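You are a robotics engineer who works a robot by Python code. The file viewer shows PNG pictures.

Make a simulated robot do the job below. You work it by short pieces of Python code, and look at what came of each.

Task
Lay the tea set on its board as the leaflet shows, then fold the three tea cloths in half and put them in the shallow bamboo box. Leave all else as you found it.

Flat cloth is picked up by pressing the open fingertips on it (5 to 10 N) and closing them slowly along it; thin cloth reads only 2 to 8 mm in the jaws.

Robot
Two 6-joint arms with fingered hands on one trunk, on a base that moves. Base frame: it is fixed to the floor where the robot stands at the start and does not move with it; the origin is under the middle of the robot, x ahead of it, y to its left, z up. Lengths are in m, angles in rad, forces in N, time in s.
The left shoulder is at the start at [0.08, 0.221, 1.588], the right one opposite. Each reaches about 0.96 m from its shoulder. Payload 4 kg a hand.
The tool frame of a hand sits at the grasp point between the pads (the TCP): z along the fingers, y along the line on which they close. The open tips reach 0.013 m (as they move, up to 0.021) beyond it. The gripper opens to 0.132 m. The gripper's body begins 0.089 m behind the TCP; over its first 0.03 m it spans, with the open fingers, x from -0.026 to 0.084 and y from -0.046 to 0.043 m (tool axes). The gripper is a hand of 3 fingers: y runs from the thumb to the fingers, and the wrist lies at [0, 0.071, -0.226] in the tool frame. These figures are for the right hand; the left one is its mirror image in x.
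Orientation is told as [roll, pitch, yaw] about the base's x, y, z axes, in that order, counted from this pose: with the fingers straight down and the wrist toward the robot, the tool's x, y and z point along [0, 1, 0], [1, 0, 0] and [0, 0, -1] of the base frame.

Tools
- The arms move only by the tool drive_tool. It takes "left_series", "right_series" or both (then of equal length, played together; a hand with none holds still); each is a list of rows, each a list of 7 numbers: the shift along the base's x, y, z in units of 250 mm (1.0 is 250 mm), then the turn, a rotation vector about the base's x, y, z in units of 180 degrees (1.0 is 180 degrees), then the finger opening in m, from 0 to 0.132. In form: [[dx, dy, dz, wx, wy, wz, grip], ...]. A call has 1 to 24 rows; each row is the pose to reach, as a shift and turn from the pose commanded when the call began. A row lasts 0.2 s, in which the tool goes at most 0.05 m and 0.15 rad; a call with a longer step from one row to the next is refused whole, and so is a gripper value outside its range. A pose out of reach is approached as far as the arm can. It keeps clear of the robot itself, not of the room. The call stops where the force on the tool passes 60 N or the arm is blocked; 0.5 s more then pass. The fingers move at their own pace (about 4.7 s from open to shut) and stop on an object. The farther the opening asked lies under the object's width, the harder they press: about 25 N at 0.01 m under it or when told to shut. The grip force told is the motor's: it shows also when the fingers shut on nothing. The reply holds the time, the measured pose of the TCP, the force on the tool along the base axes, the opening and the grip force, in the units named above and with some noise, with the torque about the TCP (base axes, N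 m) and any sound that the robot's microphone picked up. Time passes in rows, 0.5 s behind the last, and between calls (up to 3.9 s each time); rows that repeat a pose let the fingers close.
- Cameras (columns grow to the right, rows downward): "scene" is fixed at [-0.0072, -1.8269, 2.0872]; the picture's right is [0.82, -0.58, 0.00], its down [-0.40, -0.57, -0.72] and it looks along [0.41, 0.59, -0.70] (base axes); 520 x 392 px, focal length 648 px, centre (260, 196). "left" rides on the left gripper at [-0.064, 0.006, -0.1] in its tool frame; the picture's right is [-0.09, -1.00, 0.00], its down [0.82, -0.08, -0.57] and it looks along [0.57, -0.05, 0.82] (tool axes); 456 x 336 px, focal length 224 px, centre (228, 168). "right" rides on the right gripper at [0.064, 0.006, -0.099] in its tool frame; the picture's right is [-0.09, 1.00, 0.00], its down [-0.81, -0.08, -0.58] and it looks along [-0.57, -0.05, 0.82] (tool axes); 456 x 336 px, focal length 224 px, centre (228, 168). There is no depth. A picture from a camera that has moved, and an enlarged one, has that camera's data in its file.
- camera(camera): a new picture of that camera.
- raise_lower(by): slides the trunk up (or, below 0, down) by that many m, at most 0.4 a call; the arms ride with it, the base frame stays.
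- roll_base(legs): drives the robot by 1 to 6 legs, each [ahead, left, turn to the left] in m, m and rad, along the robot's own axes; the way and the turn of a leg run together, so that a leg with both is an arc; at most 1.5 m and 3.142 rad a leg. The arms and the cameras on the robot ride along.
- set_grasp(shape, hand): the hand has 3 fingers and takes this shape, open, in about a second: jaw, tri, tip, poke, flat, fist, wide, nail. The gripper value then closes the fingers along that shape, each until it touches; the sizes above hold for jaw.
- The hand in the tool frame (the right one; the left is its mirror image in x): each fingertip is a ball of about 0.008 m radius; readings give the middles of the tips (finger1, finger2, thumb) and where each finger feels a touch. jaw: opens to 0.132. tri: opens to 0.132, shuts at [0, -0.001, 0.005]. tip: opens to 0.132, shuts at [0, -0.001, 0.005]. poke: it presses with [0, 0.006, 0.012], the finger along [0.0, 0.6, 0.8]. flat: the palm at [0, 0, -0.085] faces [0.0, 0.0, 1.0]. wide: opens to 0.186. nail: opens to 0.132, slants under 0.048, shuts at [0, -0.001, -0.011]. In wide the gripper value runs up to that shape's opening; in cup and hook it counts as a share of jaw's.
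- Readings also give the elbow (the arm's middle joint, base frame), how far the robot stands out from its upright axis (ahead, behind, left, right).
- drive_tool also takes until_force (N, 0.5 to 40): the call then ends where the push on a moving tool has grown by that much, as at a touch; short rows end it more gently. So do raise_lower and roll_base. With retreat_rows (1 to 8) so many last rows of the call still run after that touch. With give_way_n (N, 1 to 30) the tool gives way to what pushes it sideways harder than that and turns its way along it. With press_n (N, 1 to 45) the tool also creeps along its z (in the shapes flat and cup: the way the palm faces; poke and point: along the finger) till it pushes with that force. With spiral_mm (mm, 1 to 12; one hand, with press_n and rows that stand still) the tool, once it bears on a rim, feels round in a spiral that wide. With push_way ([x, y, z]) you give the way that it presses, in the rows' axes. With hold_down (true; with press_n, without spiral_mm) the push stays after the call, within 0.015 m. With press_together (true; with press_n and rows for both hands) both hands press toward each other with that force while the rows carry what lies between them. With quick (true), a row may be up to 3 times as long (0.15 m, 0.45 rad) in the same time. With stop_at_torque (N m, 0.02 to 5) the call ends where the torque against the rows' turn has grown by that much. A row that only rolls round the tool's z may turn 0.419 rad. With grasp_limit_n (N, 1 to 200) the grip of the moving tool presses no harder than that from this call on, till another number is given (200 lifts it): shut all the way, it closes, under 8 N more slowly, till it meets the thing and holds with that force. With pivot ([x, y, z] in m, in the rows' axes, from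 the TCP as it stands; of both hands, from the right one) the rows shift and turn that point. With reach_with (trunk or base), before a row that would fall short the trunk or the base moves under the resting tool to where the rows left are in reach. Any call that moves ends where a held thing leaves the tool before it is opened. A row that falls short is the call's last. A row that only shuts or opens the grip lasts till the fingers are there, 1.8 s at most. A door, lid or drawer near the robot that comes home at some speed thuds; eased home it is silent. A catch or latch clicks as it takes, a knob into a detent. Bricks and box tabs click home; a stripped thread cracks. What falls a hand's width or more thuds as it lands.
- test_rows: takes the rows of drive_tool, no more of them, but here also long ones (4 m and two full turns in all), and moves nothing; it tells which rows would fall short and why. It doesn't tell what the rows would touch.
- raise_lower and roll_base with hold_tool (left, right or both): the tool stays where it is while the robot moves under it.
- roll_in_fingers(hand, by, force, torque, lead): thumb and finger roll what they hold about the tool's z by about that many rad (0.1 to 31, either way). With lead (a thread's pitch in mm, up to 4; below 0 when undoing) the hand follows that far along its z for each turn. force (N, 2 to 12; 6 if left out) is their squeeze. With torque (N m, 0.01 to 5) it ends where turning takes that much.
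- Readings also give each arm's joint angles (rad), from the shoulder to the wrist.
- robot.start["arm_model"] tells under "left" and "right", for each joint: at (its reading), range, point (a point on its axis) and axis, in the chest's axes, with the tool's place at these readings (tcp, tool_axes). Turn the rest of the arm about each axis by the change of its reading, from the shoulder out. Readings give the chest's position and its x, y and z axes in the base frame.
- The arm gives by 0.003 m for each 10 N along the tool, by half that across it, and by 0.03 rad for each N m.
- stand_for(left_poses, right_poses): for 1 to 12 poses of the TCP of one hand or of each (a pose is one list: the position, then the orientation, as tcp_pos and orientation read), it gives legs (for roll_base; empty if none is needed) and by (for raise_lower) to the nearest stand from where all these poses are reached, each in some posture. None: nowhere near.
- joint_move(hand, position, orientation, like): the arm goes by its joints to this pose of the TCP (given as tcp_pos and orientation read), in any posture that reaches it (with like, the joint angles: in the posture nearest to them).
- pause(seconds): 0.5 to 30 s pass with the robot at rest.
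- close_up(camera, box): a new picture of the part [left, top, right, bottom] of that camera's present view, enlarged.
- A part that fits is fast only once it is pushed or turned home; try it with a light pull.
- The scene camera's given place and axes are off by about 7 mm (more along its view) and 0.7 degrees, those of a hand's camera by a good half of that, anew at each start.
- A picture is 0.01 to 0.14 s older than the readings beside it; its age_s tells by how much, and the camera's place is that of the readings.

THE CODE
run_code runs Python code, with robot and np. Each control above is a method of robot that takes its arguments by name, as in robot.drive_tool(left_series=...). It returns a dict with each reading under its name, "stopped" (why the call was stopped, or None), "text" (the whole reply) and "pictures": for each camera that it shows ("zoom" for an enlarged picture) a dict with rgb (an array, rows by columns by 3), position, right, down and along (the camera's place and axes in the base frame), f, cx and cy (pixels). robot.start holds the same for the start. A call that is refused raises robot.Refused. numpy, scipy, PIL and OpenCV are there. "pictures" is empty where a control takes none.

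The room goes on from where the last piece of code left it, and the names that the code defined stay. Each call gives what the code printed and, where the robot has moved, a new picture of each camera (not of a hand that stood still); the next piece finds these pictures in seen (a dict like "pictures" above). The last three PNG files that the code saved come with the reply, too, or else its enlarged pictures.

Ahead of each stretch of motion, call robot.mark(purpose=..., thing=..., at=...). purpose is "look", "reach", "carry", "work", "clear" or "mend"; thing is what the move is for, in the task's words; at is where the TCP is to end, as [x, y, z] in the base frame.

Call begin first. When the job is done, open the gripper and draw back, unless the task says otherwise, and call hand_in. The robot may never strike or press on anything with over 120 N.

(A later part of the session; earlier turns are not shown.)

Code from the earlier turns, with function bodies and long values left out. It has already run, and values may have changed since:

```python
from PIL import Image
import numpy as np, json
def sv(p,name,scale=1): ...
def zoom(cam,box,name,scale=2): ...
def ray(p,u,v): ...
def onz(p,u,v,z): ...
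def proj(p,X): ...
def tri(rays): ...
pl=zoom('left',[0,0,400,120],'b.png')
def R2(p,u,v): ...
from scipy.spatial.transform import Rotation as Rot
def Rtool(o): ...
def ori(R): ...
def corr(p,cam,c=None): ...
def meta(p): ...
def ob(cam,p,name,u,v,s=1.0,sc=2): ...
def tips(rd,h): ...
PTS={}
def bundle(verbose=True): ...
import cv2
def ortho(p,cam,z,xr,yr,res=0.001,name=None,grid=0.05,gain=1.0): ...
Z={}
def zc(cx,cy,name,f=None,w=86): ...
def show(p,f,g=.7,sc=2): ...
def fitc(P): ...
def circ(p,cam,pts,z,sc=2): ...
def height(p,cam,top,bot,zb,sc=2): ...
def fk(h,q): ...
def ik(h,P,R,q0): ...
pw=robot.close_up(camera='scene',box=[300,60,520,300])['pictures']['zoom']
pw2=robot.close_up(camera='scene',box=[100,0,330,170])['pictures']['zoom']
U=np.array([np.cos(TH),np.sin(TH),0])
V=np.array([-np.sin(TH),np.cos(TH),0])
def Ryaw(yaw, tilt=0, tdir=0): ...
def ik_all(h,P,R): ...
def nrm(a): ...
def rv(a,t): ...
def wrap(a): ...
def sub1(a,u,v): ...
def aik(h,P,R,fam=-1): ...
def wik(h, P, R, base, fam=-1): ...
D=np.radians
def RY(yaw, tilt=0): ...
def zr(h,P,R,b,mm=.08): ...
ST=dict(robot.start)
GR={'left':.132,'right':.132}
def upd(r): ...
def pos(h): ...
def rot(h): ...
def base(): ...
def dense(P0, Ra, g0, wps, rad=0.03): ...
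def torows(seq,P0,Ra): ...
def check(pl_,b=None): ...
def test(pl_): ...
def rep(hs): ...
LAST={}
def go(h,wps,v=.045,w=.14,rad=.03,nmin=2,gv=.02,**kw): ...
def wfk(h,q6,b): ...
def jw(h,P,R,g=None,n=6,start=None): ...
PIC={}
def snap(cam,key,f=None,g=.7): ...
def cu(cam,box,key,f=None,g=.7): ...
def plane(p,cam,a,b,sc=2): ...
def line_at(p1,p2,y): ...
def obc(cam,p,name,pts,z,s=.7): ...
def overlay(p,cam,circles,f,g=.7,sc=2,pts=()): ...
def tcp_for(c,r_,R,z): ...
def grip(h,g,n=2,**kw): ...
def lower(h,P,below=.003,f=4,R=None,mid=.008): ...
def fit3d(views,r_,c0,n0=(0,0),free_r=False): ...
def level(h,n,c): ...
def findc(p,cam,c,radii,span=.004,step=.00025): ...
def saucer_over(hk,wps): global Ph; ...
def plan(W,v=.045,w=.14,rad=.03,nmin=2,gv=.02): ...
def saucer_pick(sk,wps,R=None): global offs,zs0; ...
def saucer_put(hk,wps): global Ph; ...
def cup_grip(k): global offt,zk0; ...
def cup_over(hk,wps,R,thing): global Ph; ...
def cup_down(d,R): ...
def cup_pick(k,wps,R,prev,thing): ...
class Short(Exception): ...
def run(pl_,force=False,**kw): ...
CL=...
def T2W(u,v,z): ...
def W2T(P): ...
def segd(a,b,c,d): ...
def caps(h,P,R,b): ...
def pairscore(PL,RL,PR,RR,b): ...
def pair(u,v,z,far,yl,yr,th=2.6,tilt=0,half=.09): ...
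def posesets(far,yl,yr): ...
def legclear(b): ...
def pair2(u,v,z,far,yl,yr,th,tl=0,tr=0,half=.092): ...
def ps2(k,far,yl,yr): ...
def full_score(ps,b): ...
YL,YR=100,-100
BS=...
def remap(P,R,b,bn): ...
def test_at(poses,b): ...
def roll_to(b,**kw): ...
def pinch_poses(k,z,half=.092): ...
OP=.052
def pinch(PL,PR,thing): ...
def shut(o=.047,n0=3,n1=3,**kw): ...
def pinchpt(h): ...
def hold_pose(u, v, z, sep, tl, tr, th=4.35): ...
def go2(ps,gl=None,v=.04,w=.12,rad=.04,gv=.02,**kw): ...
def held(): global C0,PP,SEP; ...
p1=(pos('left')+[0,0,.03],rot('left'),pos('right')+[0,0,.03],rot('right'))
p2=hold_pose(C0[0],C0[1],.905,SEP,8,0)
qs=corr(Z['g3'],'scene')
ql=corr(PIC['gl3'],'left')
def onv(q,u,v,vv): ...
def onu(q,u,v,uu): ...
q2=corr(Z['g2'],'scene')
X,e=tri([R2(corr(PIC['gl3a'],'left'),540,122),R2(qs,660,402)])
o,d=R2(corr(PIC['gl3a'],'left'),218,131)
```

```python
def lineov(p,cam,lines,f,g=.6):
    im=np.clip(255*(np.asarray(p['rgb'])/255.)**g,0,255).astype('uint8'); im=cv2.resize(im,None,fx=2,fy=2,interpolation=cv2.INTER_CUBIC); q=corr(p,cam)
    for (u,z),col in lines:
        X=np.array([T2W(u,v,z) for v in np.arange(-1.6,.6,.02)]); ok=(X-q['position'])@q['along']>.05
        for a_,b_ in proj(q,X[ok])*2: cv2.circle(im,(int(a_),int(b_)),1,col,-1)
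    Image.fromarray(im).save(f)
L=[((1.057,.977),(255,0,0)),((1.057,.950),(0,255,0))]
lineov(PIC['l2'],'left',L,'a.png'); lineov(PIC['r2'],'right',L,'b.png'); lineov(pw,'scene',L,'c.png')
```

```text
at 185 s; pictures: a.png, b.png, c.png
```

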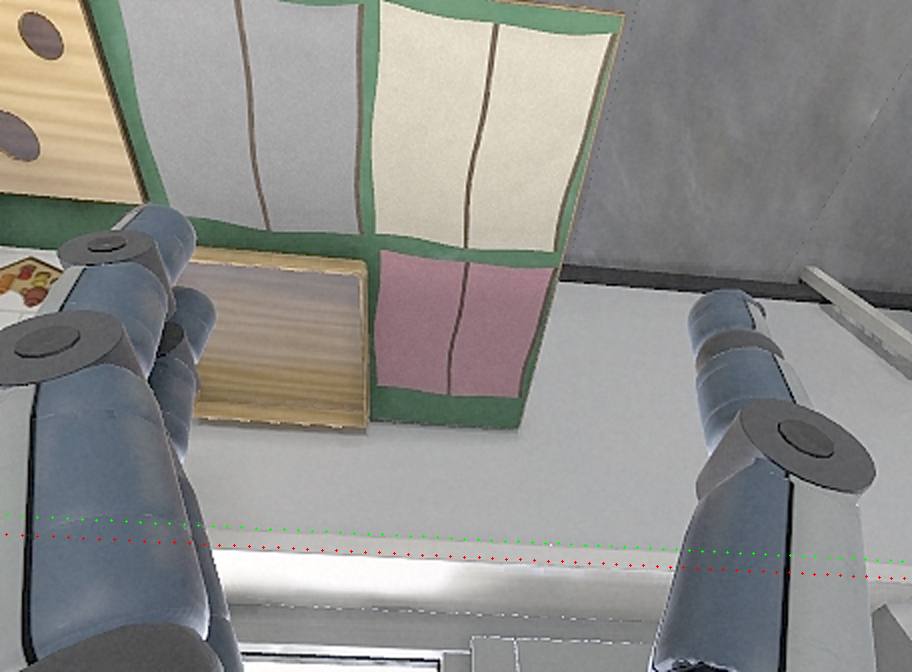

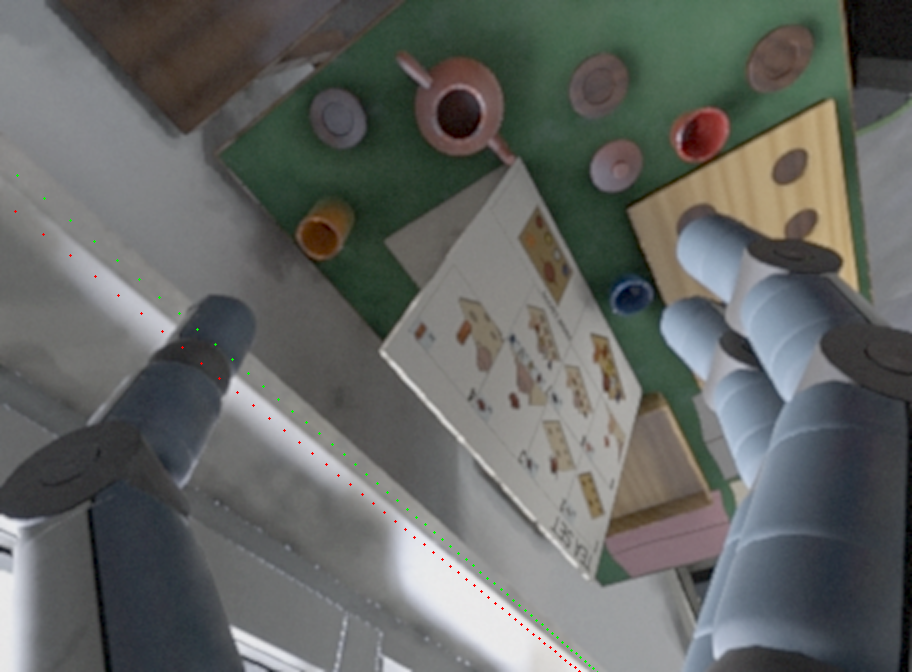

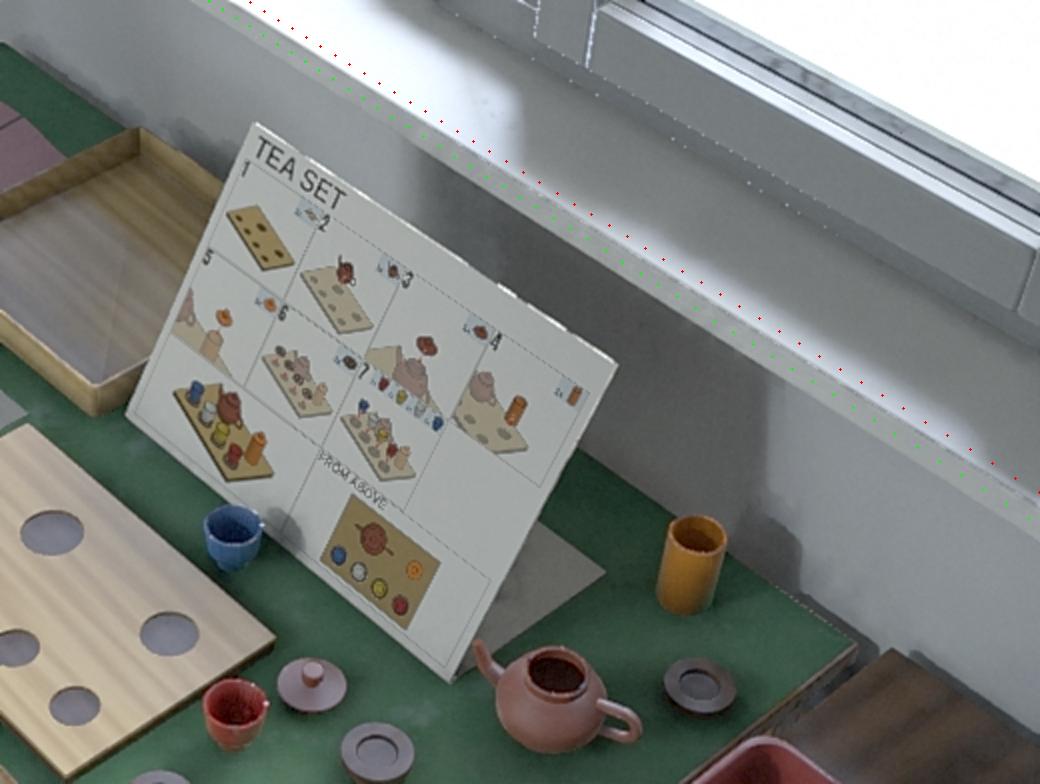

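```python
pls=[plane(pw,'scene',(1039,507),(400,122)),plane(PIC['r2'],'right',(60,224),(500,596)),plane(PIC['l2'],'left',(215,548),(670,570))]
for v in [-.3,-.6]:
    A=np.array([[n@U,n[2]] for n,d in pls]); b=np.array([d-n@V*v for n,d in pls]); s=np.linalg.lstsq(A,b,rcond=None)[0]; print(v,s,A@s-b)
for u,v in [(262,142),(340,480)]: print('skirting',W2T(onz(corr(pl,'left'),u/2,v/2,0)))
q=corr(pw,'scene'); print('leaflet BL',W2T(onz(q,126/2,414/2,.741)),'TL',W2T(onz(q,255/2,122/2,.998)))
print('box floor',height(pw2,'scene',(652,449),(652,485),.746),W2T(onz(corr(pw2,'scene'),652/2,485/2,.746)))
```

```text
-0.3 [0.9938 1.013 ] [ 0.0105 -0.009  -0.0015]
-0.6 [0.9988 1.011 ] [ 0.0074 -0.0064 -0.0011]
skirting [1.0551 0.0472 0.    ]
skirting [1.0867 0.9889 0.    ]
leaflet BL [ 0.7529 -0.6765  0.741 ] TL [ 0.9079 -0.6742  0.998 ]
box floor [ 1.0431 -0.2942  0.7796] [ 1.0175 -0.3723  0.746 ]
at 185 s; pictures: none, as the robot has not moved
```

```python
def hold_pose(u,v,z,sep,tl,tr,lean=0,th=4.35,leanr=None):
    p=pair2(u,v,z,'left',YL,YR,th,tl,tr,sep/2); La=Rot.from_rotvec(-V*D(lean)).as_matrix(); Lr=Rot.from_rotvec(-V*D(lean if leanr is None else leanr)).as_matrix()
    RL=La@p[1];RR=Lr@p[3]
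    return p[0]-RL@PP['left'],RL,p[2]-RR@PP['right'],RR
def envclear(p,b):
    out={}
    for h,P,R in [('left',p[0],p[1]),('right',p[2],p[3])]:
        m,q,cs=caps(h,P,R,b); sx=-1 if h=='left' else 1
        cam=P+R@[sx*.068,.006,-.107]; cs=cs[1:4]+[(cam,cam,.018)]+[(P+R@[x,y,-.05],P+R@[x,y,-.05],.011) for x,y in[(.012,.036),(-.012,.036),(0,-.042)]]
        ds=[];dl=[];db=[]
        for a,c,r_ in cs:
            for s in np.linspace(0,1,6):
                X=W2T(a+(c-a)*s)
                ds.append(min(np.hypot(max(1.024-X[0],0),max(.963-X[2],X[2]-.996,0)),1.065-X[0])-r_)
                e=np.array([.155,0,.257]);o=np.array([.753,min(X[1],-.672),.741]);t=np.clip((X-o)@e/(e@e),0,1); dl.append(np.linalg.norm(X-o-t*e)-r_)
                du=max(.726-X[0],X[0]-1.021,0);dv=max(-.662-X[1],X[1]+.368,0); dd=np.hypot(du,dv) if du+dv>0 else max(0,min(X[0]-.732,1.015-X[0],X[1]+.656,-.374-X[1]))
                db.append(np.hypot(dd,max(0,X[2]-.782))-r_)
        out[h]=np.round([m,min(ds),min(dl),min(db)],3)
    ml,ql,cl=caps('left',p[0],p[1],b); mr,qr,cr=caps('right',p[2],p[3],b)
    return out,round(min(segd(a1,b1,a2,b2)-r1-r2 for a1,b1,r1 in cl[1:] for a2,b2,r2 in cr[1:]),3)
def laypath(uc,v0,zf,sep,ln=24):
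    return [hold_pose(uc,v0+dv,zf+dz,sep,tl,tr,l) for dv,dz,tl,tr,l in [(.0,.172,14,12,ln),(-.003,.126,16,14,ln),(.04,.10,18,15,ln),(.08,.066,21,17,ln-3),(.11,.036,24,19,ln-7),(.13,.019,25,20,ln-10)]]
for b in [(.24,-.41,D(-9),1.337),(.22,-.41,D(-9),1.337),(.2,-.42,D(-9),1.337)]:
    print(b)
    for p in laypath(.882,-.605,.746,.18): print(envclear(p,b))
```

```text
(0.24, -0.41, np.float64(-0.15707963267948966), 1.337)
({'left': array([0.831, 0.036, 0.047, 0.175]), 'right': array([0.484, 0.202, 0.101, 0.17 ])}, np.float64(0.041))
({'left': array([0.7  , 0.014, 0.042, 0.13 ]), 'right': array([0.599, 0.196, 0.08 , 0.125])}, np.float64(0.042))
({'left': array([0.719, 0.013, 0.092, 0.105]), 'right': array([0.704, 0.196, 0.102, 0.099])}, np.float64(0.043))
({'left': array([0.614, 0.024, 0.143, 0.073]), 'right': array([0.775, 0.191, 0.131, 0.069])}, np.float64(0.046))
({'left': array([0.417, 0.038, 0.184, 0.048]), 'right': array([0.817, 0.19 , 0.158, 0.045])}, np.float64(0.048))
({'left': array([0.233, 0.032, 0.208, 0.037]), 'right': array([0.841, 0.19 , 0.178, 0.028])}, np.float64(0.048))
(0.22, -0.41, np.float64(-0.15707963267948966), 1.337)
({'left': array([0.715, 0.036, 0.047, 0.175]), 'right': array([0.502, 0.202, 0.101, 0.17 ])}, np.float64(0.041))
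({'left': array([0.567, 0.014, 0.042, 0.13 ]), 'right': array([0.615, 0.196, 0.08 , 0.125])}, np.float64(0.042))
({'left': array([0.589, 0.013, 0.092, 0.105]), 'right': array([0.719, 0.196, 0.102, 0.099])}, np.float64(0.043))
({'left': array([0.462, 0.024, 0.143, 0.073]), 'right': array([0.793, 0.191, 0.131, 0.069])}, np.float64(0.046))
({'left': array([0.173, 0.038, 0.184, 0.048]), 'right': array([0.841, 0.19 , 0.158, 0.045])}, np.float64(0.048))
({'left': array([-0.161,  0.032,  0.208,  0.037]), 'right': array([0.81 , 0.19 , 0.178, 0.028])}, np.float64(0.049))
(0.2, -0.42, np.float64(-0.15707963267948966), 1.337)
({'left': array([0.606, 0.036, 0.047, 0.175]), 'right': array([0.531, 0.202, 0.101, 0.17 ])}, np.float64(0.041))
({'left': array([0.432, 0.014, 0.042, 0.13 ]), 'right': array([0.643, 0.196, 0.08 , 0.125])}, np.float64(0.042))
({'left': array([0.451, 0.013, 0.092, 0.105]), 'right': array([0.747, 0.196, 0.102, 0.099])}, np.float64(0.043))
({'left': array([0.271, 0.024, 0.143, 0.073]), 'right': array([0.825, 0.191, 0.131, 0.069])}, np.float64(0.046))
({'left': array([-0.186,  0.038,  0.184,  0.048]), 'right': array([0.84 , 0.19 , 0.158, 0.045])}, np.float64(0.048))
({'left': array([-0.323,  0.032,  0.208,  0.037]), 'right': array([0.68 , 0.19 , 0.178, 0.028])}, np.float64(0.049))
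at 185 s; pictures: none, as the robot has not moved
```

```python
BS['box']=(.24,-.41,D(-9),1.337)
def laypath(uc,v0,zf,sep,ln=28):
    return [hold_pose(uc,v0+dv,zf+dz,sep,tl,tr,l) for dv,dz,tl,tr,l in [(.0,.172,14,12,ln),(-.003,.126,16,14,ln),(.04,.10,18,15,ln),(.08,.066,21,17,ln-4),(.11,.036,24,19,ln-9),(.13,.019,25,20,ln-12)]]
held(); SEP0=SEP-.003
pa=hold_pose(.645,-.56,.925,SEP0,14,12,28); print(envclear(pa,base()))
robot.mark(purpose='carry',thing='grey tea cloth',at=list(laypath(.882,-.605,.746,SEP0)[-1][2]))
go2([pa],v=.03,w=.1)
roll_to(BS['box']); held()
snap('left','gl4'); snap('right','gr4'); zc(215,140,'g4','c.png',w=170)
```

```text
sep 0.18267151550789867 [ 0.5642 -0.4952  0.9015] [ 0.6555 -0.4956  0.9012] [ 0.4728 -0.4949  0.9017]
({'left': array([0.819, 0.265, 0.166, 0.166]), 'right': array([0.618, 0.446, 0.313, 0.247])}, np.float64(0.02))
left rows 7 min margin 0.44 at 0 q [ 0.03  0.46  1.51  0.77 -1.57  2.1 ] max dq 0.07 elbow z 1.01
right rows 7 min margin 0.37 at 0 q [-0.61  0.32  1.76  0.55 -1.63  2.28] max dq 0.06 elbow z 0.98
left t 186.9 pos [ 0.7762 -0.5113  0.9296] ori [-26.3  17.2  97. ] F [-3.0, -0.4, 0.3] T [0.03, 0.07, 0.03] w 0.0047 gf 25.1 stop None
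right t 186.9 pos [ 0.5967 -0.5061  0.9247] ori [ 29.5  -5.6 -99.8] F [1.5, 0.0, -0.1] T [0.04, -0.06, 0.01] w 0.0047 gf 25.6 stop None
base [ 0.2397 -0.4103 -0.1547  1.3373] wanted [ 0.24   -0.41   -0.1571  1.337 ] None
left t 189.8 pos [ 0.9849 -0.422   0.9297] ori [-26.3  17.2  97. ] F [-3.3, -0.5, 0.4] T [0.05, 0.0, 0.07] w 0.0047 gf 25.3 stop None
right t 189.8 pos [ 0.8056 -0.4174  0.9248] ori [ 29.6  -5.7 -99.8] F [1.2, 0.0, -0.3] T [0.02, -0.11, 0.01] w 0.0047 gf 25.3 stop None
sep 0.18031657473284807 [ 0.8599 -0.4869  0.9247] [ 0.9501 -0.4864  0.9253] [ 0.7698 -0.4875  0.9241]
at 190 s; pictures: scene, right, left, c.png
```

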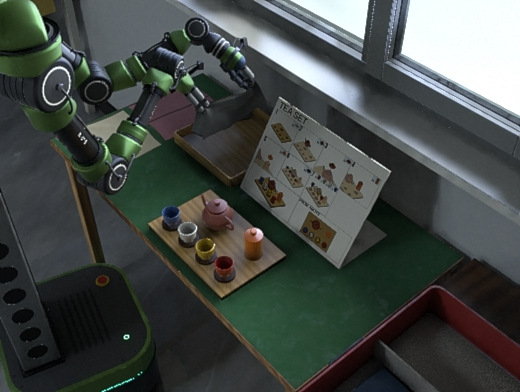

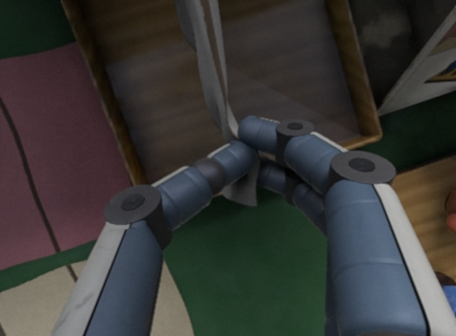

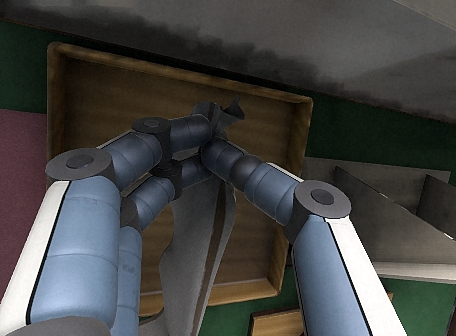

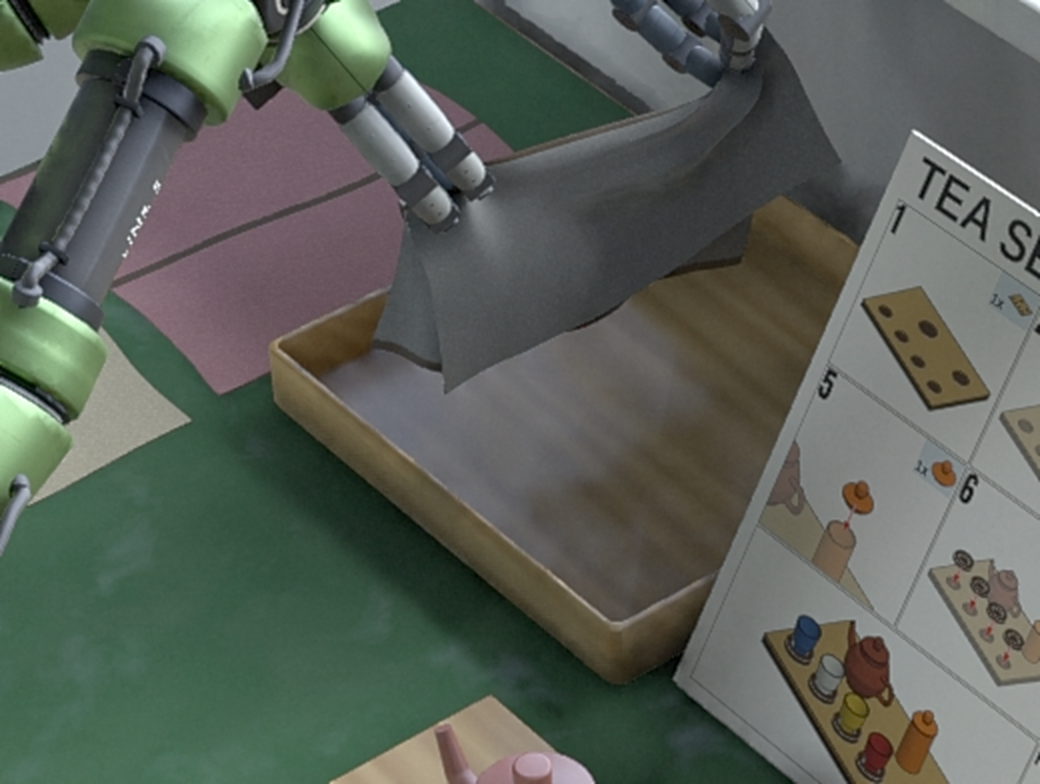

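```python
qs=corr(Z['g4'],'scene'); ql=corr(PIC['gl4'],'left')
p=cu('left',[150,60,300,170],'gl4a','a.png',.5)
X,e=tri([R2(qs,841,163),ray(ql,239,97)]); print('far R',W2T(X),e)
for n,uv in [('near R',(445,394)),('near L',(372,345)),('far L',(741,262))]: print(n,[onv(qs,*uv,v) for v in(-.51,-.49,-.47,-.45)])
for n,uv in [('FL',(49,43)),('FR',(313,97)),('NR',(278,293))]: print('box',n,W2T(onz(ql,*uv,.781)))
```

```text
far R [ 0.993  -0.5248  0.8603] [0.0009682649031168968, 0.0009682649031168365]
near R [array([ 0.7411, -0.51  ,  0.8257]), array([ 0.7546, -0.49  ,  0.8065]), array([ 0.768 , -0.47  ,  0.7873]), array([ 0.7815, -0.45  ,  0.7682])]
near L [array([ 0.7004, -0.51  ,  0.8774]), array([ 0.7132, -0.49  ,  0.859 ]), array([ 0.726 , -0.47  ,  0.8407]), array([ 0.7389, -0.45  ,  0.8223])]
far L [array([ 0.9353, -0.51  ,  0.8146]), array([ 0.9517, -0.49  ,  0.7953]), array([ 0.9681, -0.47  ,  0.7759]), array([ 0.9845, -0.45  ,  0.7566])]
box FL [ 1.0234 -0.3692  0.781 ]
box FR [ 1.0261 -0.6629  0.781 ]
box NR [ 0.7325 -0.66    0.781 ]
at 190 s; pictures: a.png
```

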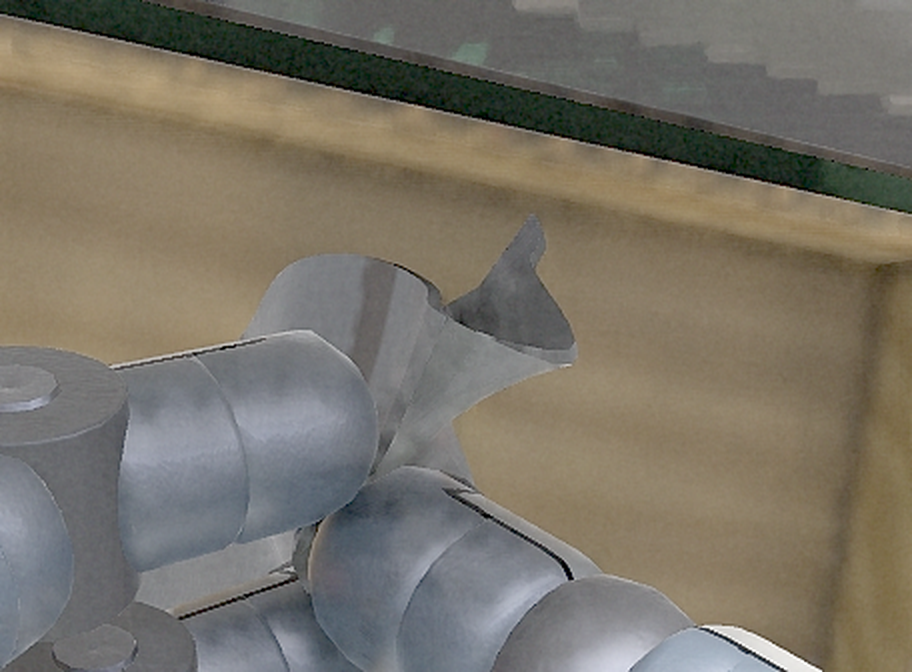

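```python
lp=laypath(.873,-.60,.746,SEP0)
go2([hold_pose(.873,-.585,.746+.168,SEP0,14,12,28),lp[1]],v=[.028,.018],rad=.03)
zc(225,150,'g5','a.png',w=140)
go2(lp[2:],v=.016,w=.08,rad=.03)
zc(225,150,'g6','c.png',w=140); snap('left','gl6'); snap('right','gr6')
```

```text
left rows 8 min margin 0.80 at 7 q [-0.22  0.58  1.1   0.84 -0.89  1.68] max dq 0.07 elbow z 1.02
right rows 8 min margin 0.59 at 3 q [-0.41  0.21  1.87  0.38 -1.42  1.86] max dq 0.05 elbow z 0.98
left t 192.1 pos [ 1.0058 -0.5377  0.8763] ori [-26.2  18.7  96.2] F [-2.3, -0.3, 0.5] T [0.01, 0.05, 0.02] w 0.0047 gf 24.9 stop None
right t 192.1 pos [ 0.8281 -0.5321  0.872 ] ori [  30.3   -7.3 -100.9] F [1.0, -0.4, 0.0] T [0.12, -0.03, 0.07] w 0.0047 gf 25.1 stop None
left rows 12 min margin 0.39 at 11 q [ 0.07  0.63  0.69  1.25 -1.11  1.26] max dq 0.08 elbow z 1.03
right rows 12 min margin 0.69 at 0 q [-0.37  0.17  1.79  0.37 -1.32  1.78] max dq 0.07 elbow z 0.97
left t 195.4 pos [ 0.9974 -0.4028  0.771 ] ori [-13.3  26.8  97.5] F [-0.9, 0.0, 0.4] T [0.0, 0.01, -0.03] w 0.0047 gf 24.4 stop None
right t 195.4 pos [ 0.8185 -0.3983  0.7645] ori [  19.9  -16.1 -101.8] F [0.7, 0.0, 0.7] T [0.04, 0.01, 0.02] w 0.0047 gf 25.2 stop None
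at 195 s; pictures: scene, right, left, a.png, c.png
```

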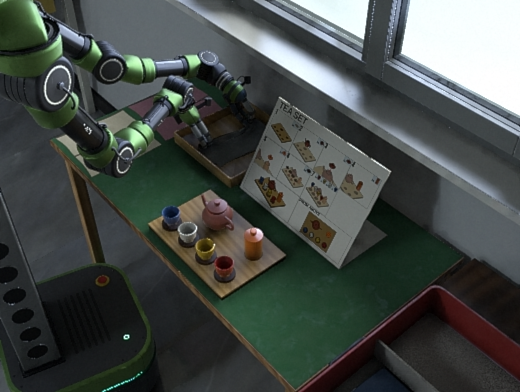

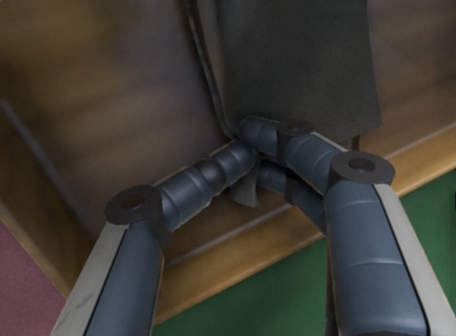

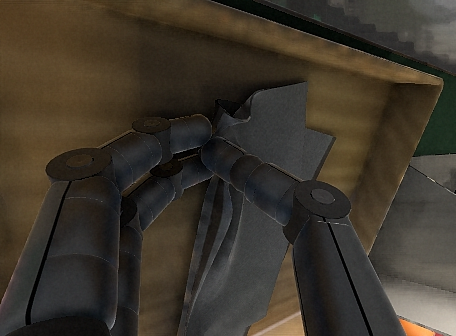

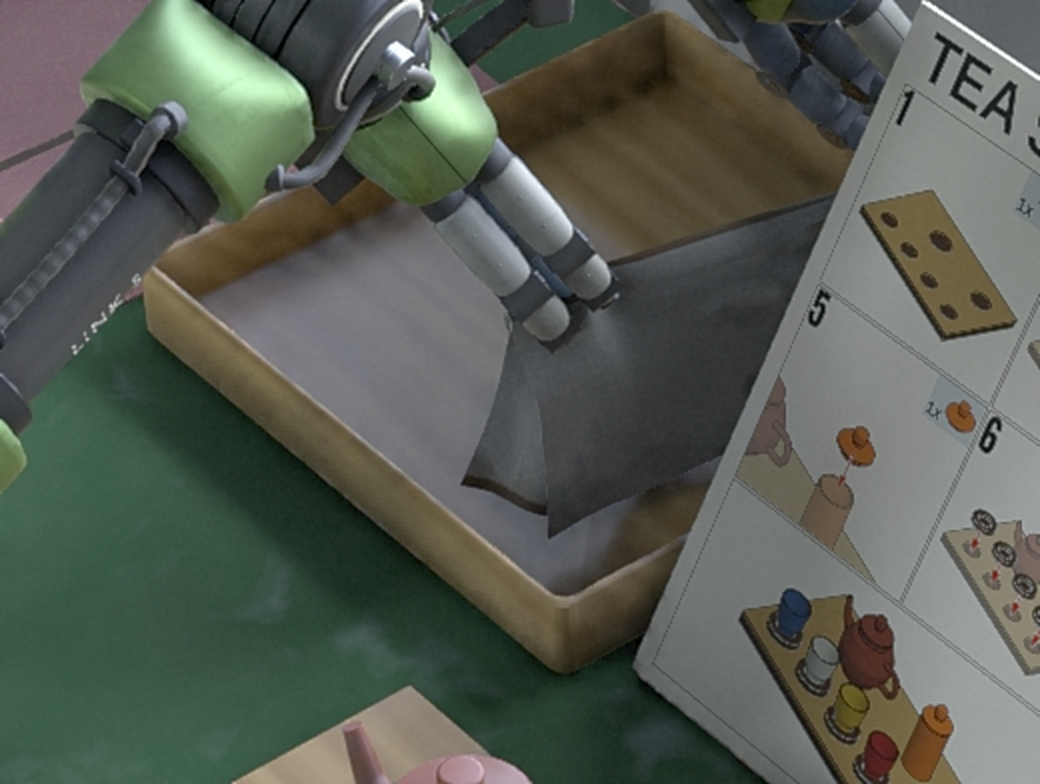

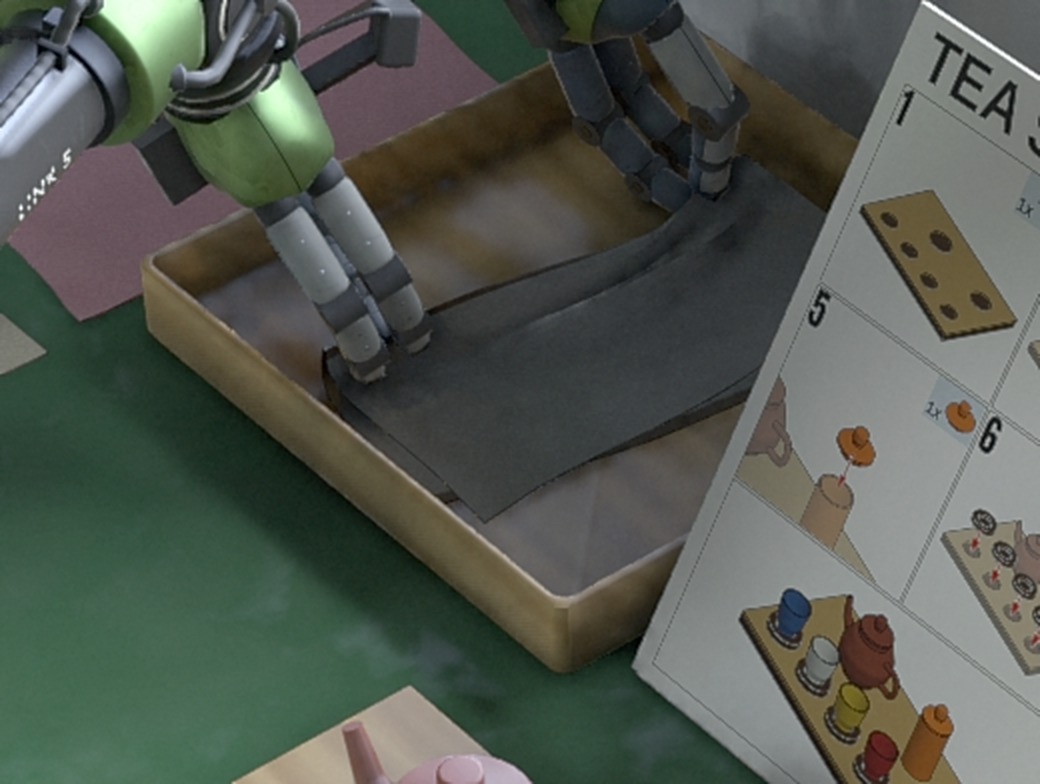

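```python
def shifted(d,dl=None,dr=None): return (pos('left')+d,rot('left') if dl is None else dl,pos('right')+d,rot('right') if dr is None else dr)
def release(thing):
    up=np.array([0,0,1.])
    p1=shifted(V*.004+up*.006); p2=shifted(V*.022+up*.02); p3=shifted(V*.045-U*.05+up*.10)
    robot.mark(purpose='clear',thing=thing,at=list(p3[2]))
    go2([p1,p2,p3],[.03,.04,OP],v=[.01,.012,.035],gv=.0055,rad=.015)
release('grey tea cloth')
snap('left','gl7'); snap('right','gr7'); p=zc(225,150,'g7','c.png',w=140)
ortho(p,'scene',.749,(.70,1.10),(-.66,-.26),.0005,'b.png',.05,1.8)
```

```text
left rows 12 min margin 0.40 at 0 q [ 0.07  0.62  0.7   1.26 -1.11  1.25] max dq 0.19 elbow z 1.00
right rows 12 min margin 0.57 at 11 q [-0.78  0.34  1.6   0.09 -1.44  2.24] max dq 0.11 elbow z 1.00
left t 198.4 pos [ 0.9441 -0.3614  0.8712] ori [-13.3  26.7  97.4] F [0.5, -0.2, -0.9] T [-0.09, 0.03, -0.08] w 0.0518 gf 0.0 stop None
right t 198.4 pos [ 0.765  -0.3567  0.8639] ori [  19.9  -16.1 -101.7] F [-0.1, -0.2, 0.0] T [0.08, 0.05, 0.02] w 0.0508 gf 0.1 stop None
at 198 s; pictures: scene, right, left, c.png, b.png
```

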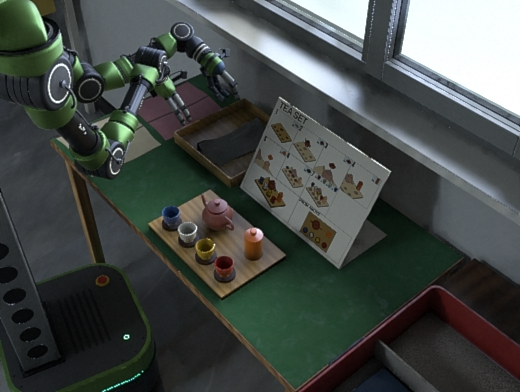

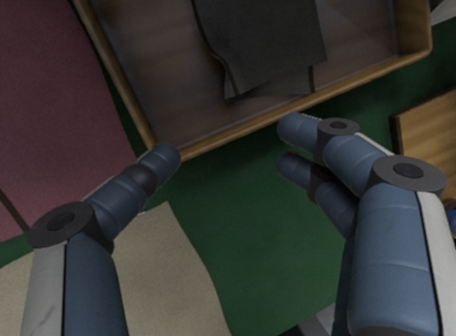

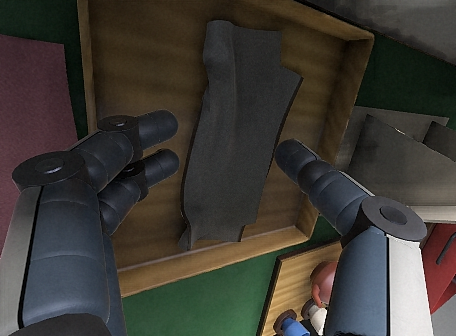

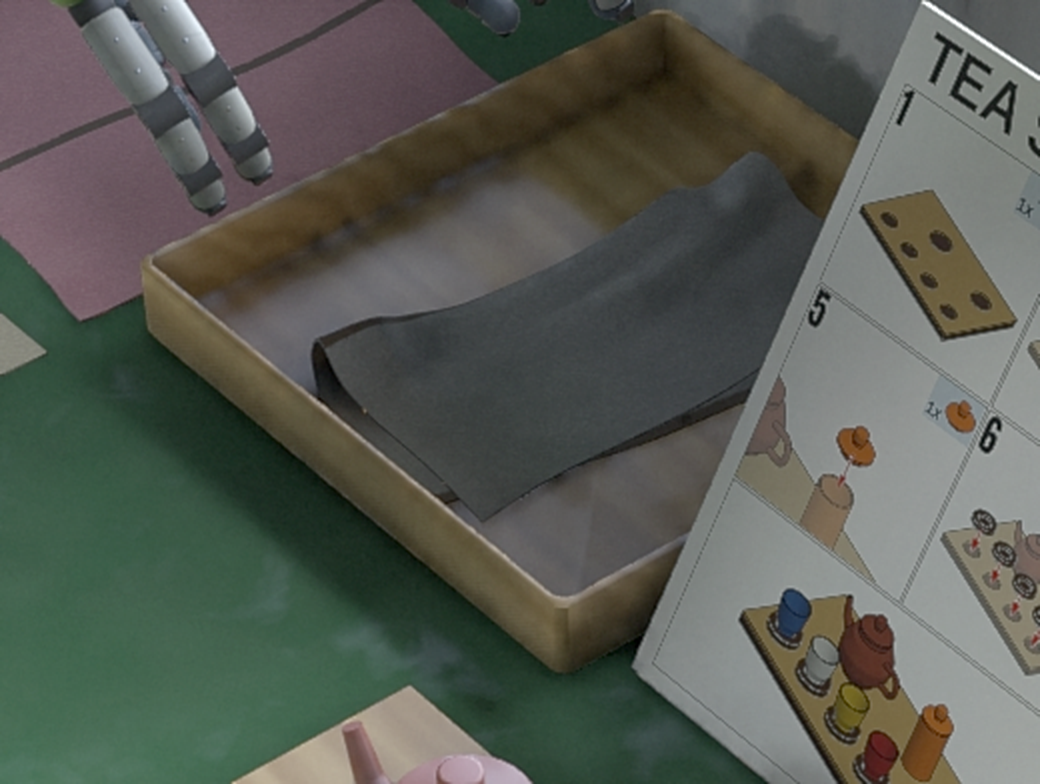

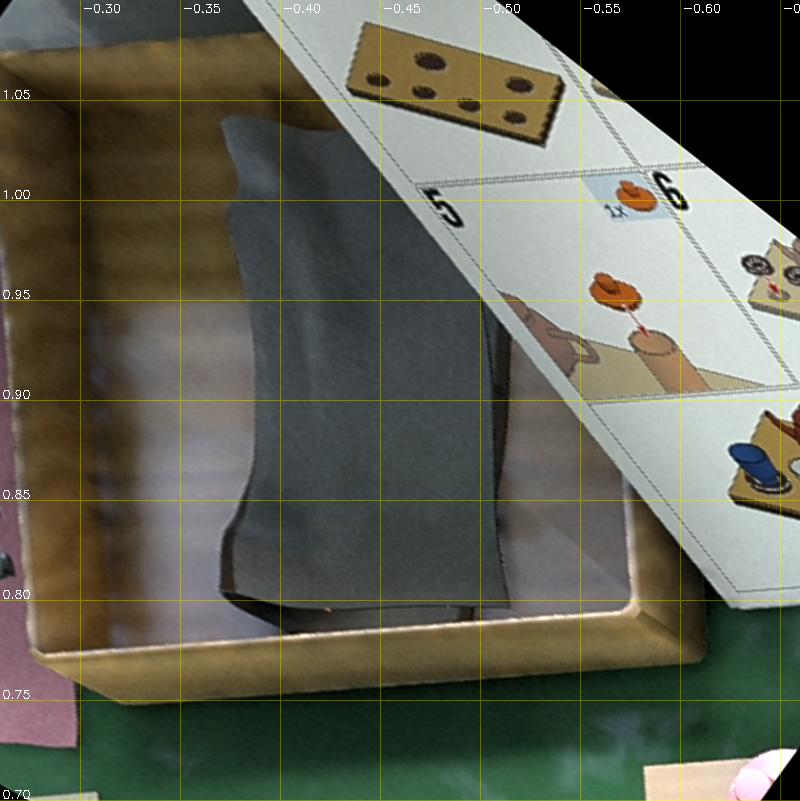

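```python
p=cu('left',[130,10,350,270],'gl7a','a.png',.45); ortho(p,'left',.749,(.72,1.08),(-.62,-.28),.0005,'b.png',.05,2.6)
q=corr(PIC['gl7'],'left')
for n,uv in [('top far',(281,31)),('bottom far',(303,77)),('top near',(250,227)),('bottom near',(241,241))]: print(n,W2T(onz(q,*uv,.748)))
print('loop',W2T(tri([R2(corr(Z['g7'],'scene'),318,341),ray(corr(PIC['gr7'],'right'),226,98)])[0]))
```

```text
top far [ 1.0087 -0.5499  0.748 ]
bottom far [ 0.9686 -0.597   0.748 ]
top near [ 0.7542 -0.5607  0.748 ]
bottom near [ 0.7316 -0.5488  0.748 ]
loop [ 0.7613 -0.4485  0.766 ]
at 198 s; pictures: a.png, b.png
```

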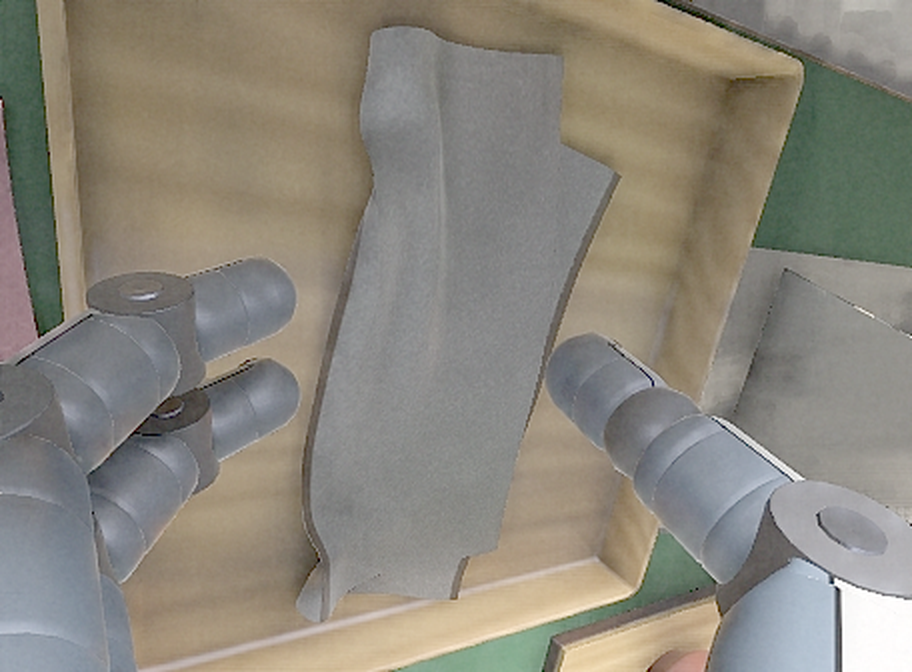

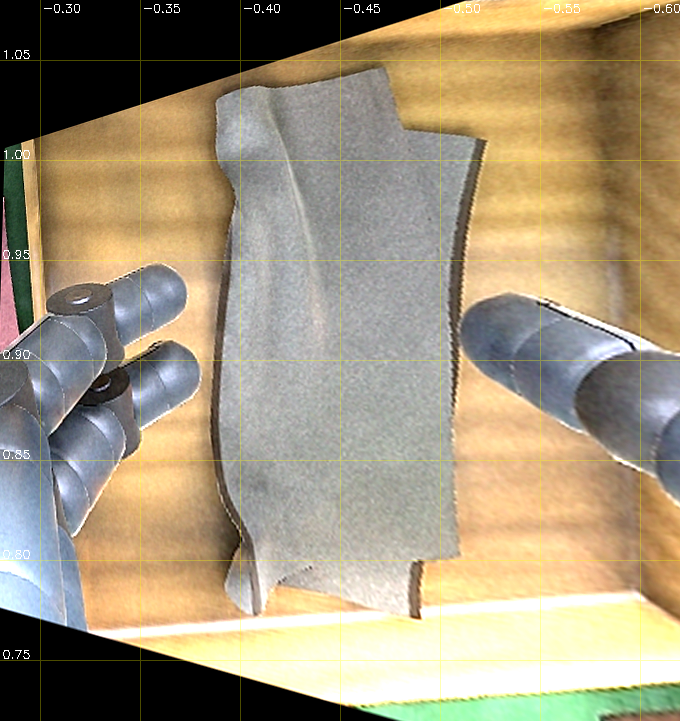

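```python
TIPS12=np.array([[.012,.014,.005],[-.012,.014,.005],[0,-.015,.004]])
def tip_pose(h,u,v,z,tilt,lean,yaw=None):
    yaw=(YL if h=='left' else YR)+4.35 if yaw is None else yaw
    R=Rot.from_rotvec(-V*D(lean)).as_matrix()@Rot.from_rotvec(-U*D(tilt)).as_matrix()@RY(yaw)
    w=TIPS12@R.T; return T2W(u,v,z)-w[w[:,2].argmin()],R
def both(L,Rr,z): return (*tip_pose('left',*L,z,10,20),*tip_pose('right',*Rr,z,0,13))
cL,cR=(.976,-.532),(.792,-.545); eL,eR=(.945,-.571),(.768,-.533)
for p in [both(cL,cR,.81),both(cL,cR,.762),both(eL,eR,.758)]: print(envclear(p,base()),[W2T(x).round(3) for x in p[0]+TIPS12@p[1].T])
```

```text
({'left': array([0.553, 0.007, 0.114, 0.079]), 'right': array([0.625, 0.163, 0.094, 0.081])}, np.float64(0.039)) [array([ 0.976, -0.532,  0.81 ]), array([ 0.998, -0.528,  0.817]), array([ 0.99 , -0.558,  0.821])]
({'left': array([0.29 , 0.033, 0.125, 0.039]), 'right': array([0.733, 0.176, 0.088, 0.044])}, np.float64(0.039)) [array([ 0.976, -0.532,  0.762]), array([ 0.998, -0.528,  0.769]), array([ 0.99 , -0.558,  0.773])]
({'left': array([0.412, 0.064, 0.079, 0.049]), 'right': array([0.738, 0.199, 0.104, 0.024])}, np.float64(0.02)) [array([ 0.945, -0.571,  0.758]), array([ 0.967, -0.567,  0.765]), array([ 0.959, -0.597,  0.769])]
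at 198 s; pictures: none, as the robot has not moved
```

```python
def both(L,Rr,z): return (*tip_pose('left',*L,z,10,23),*tip_pose('right',*Rr,z,0,14))
pa=both((cL[0]-.02,cL[1]+.02),(cR[0]-.005,cR[1]+.02),.815); pb_=both(cL,cR,.763)
print(envclear(pa,base()),envclear(pb_,base()))
robot.mark(purpose='mend',thing='grey tea cloth',at=list(pb_[2]))
go2([pa,pb_],[.022,.012],v=[.03,.015],gv=.0055,rad=.03)
snap('left','gl8'); cu('left',[130,40,370,250],'gl8a','a.png',.45); cu('right',[130,40,370,250],'gr8a','b.png',.45)
```

```text
({'left': array([0.79 , 0.022, 0.125, 0.094]), 'right': array([0.647, 0.169, 0.115, 0.083])}, np.float64(0.02)) ({'left': array([0.38 , 0.04 , 0.122, 0.042]), 'right': array([0.743, 0.177, 0.09 , 0.043])}, np.float64(0.034))
left rows 11 min margin 0.38 at 10 q [-0.13  0.68  0.68  0.95 -0.8   1.43] max dq 0.11 elbow z 1.01
right rows 11 min margin 0.58 at 0 q [-0.74  0.33  1.6   0.14 -1.42  2.21] max dq 0.09 elbow z 0.99
left t 201.9 pos [ 1.0248 -0.4666  0.775 ] ori [-21.4  13.1 100. ] F [-0.6, 0.0, 0.3] T [0.0, -0.01, 0.02] w 0.0118 gf 0.0 stop None
right t 201.9 pos [ 0.842  -0.4708  0.7718] ori [ 13.8   2.3 -95.5] F [-0.9, -0.2, 0.5] T [0.04, -0.11, -0.02] w 0.0109 gf 0.1 stop None
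at 202 s; pictures: scene, right, left, a.png, b.png
```

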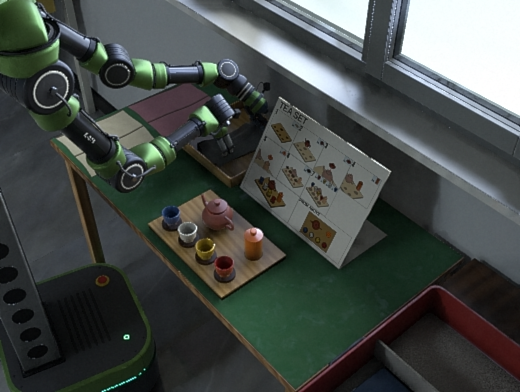

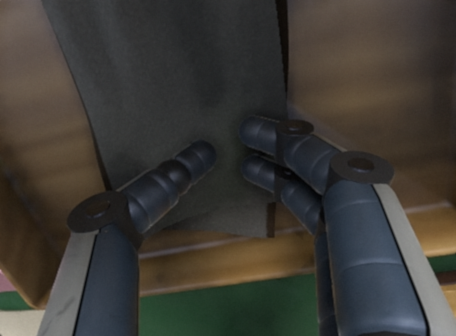

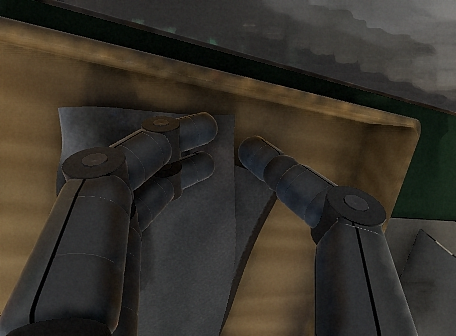

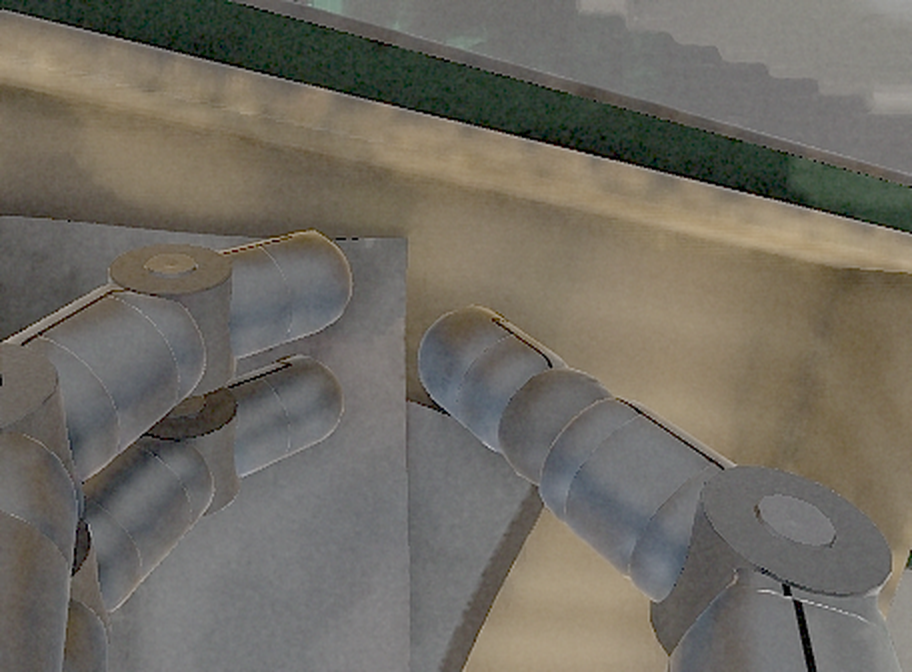

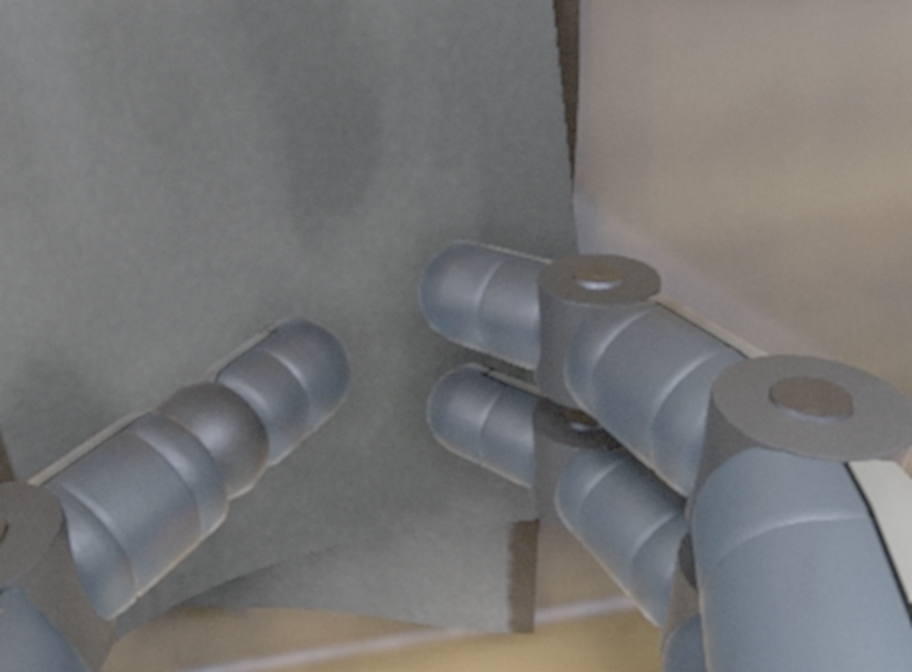

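```python
def slide(dL,dR,n0=4,n=5,f=3):
    mk=lambda d,h:[[0,0,0,0,0,0,GR[h]]]*n0+[[*map(float,(U*d[0]+V*d[1])*i/n/.25),0,0,0,GR[h]] for i in range(1,n+1)]
    kw={}
    if dL is not None: kw['left_series']=mk(dL,'left')
    if dR is not None: kw['right_series']=mk(dR,'right')
    r=upd(robot.drive_tool(**kw,press_n=f,push_way=[0,0,-1])); LAST['r']=r; rep(['left','right']); return r
dL=np.subtract(eL,cL); dR=np.subtract(eR,cR)
slide(dL*.5,dR*.5)
snap('left','gl9'); cu('left',[130,40,370,250],'gl9a','a.png',.45); cu('right',[130,40,370,250],'gr9a','b.png',.45)
```

```text
left t 204.4 pos [ 1.0111 -0.4874  0.767 ] ori [-21.4  13.1 100. ] F [-0.8, 0.7, 3.1] T [0.03, 0.06, 0.0] w 0.0121 gf 0.2 stop None
right t 204.4 pos [ 0.8299 -0.466   0.7633] ori [ 13.8   2.3 -95.5] F [0.2, -0.5, 2.7] T [0.03, -0.07, 0.02] w 0.0118 gf 0.0 stop None
at 204 s; pictures: scene, right, left, a.png, b.png
```

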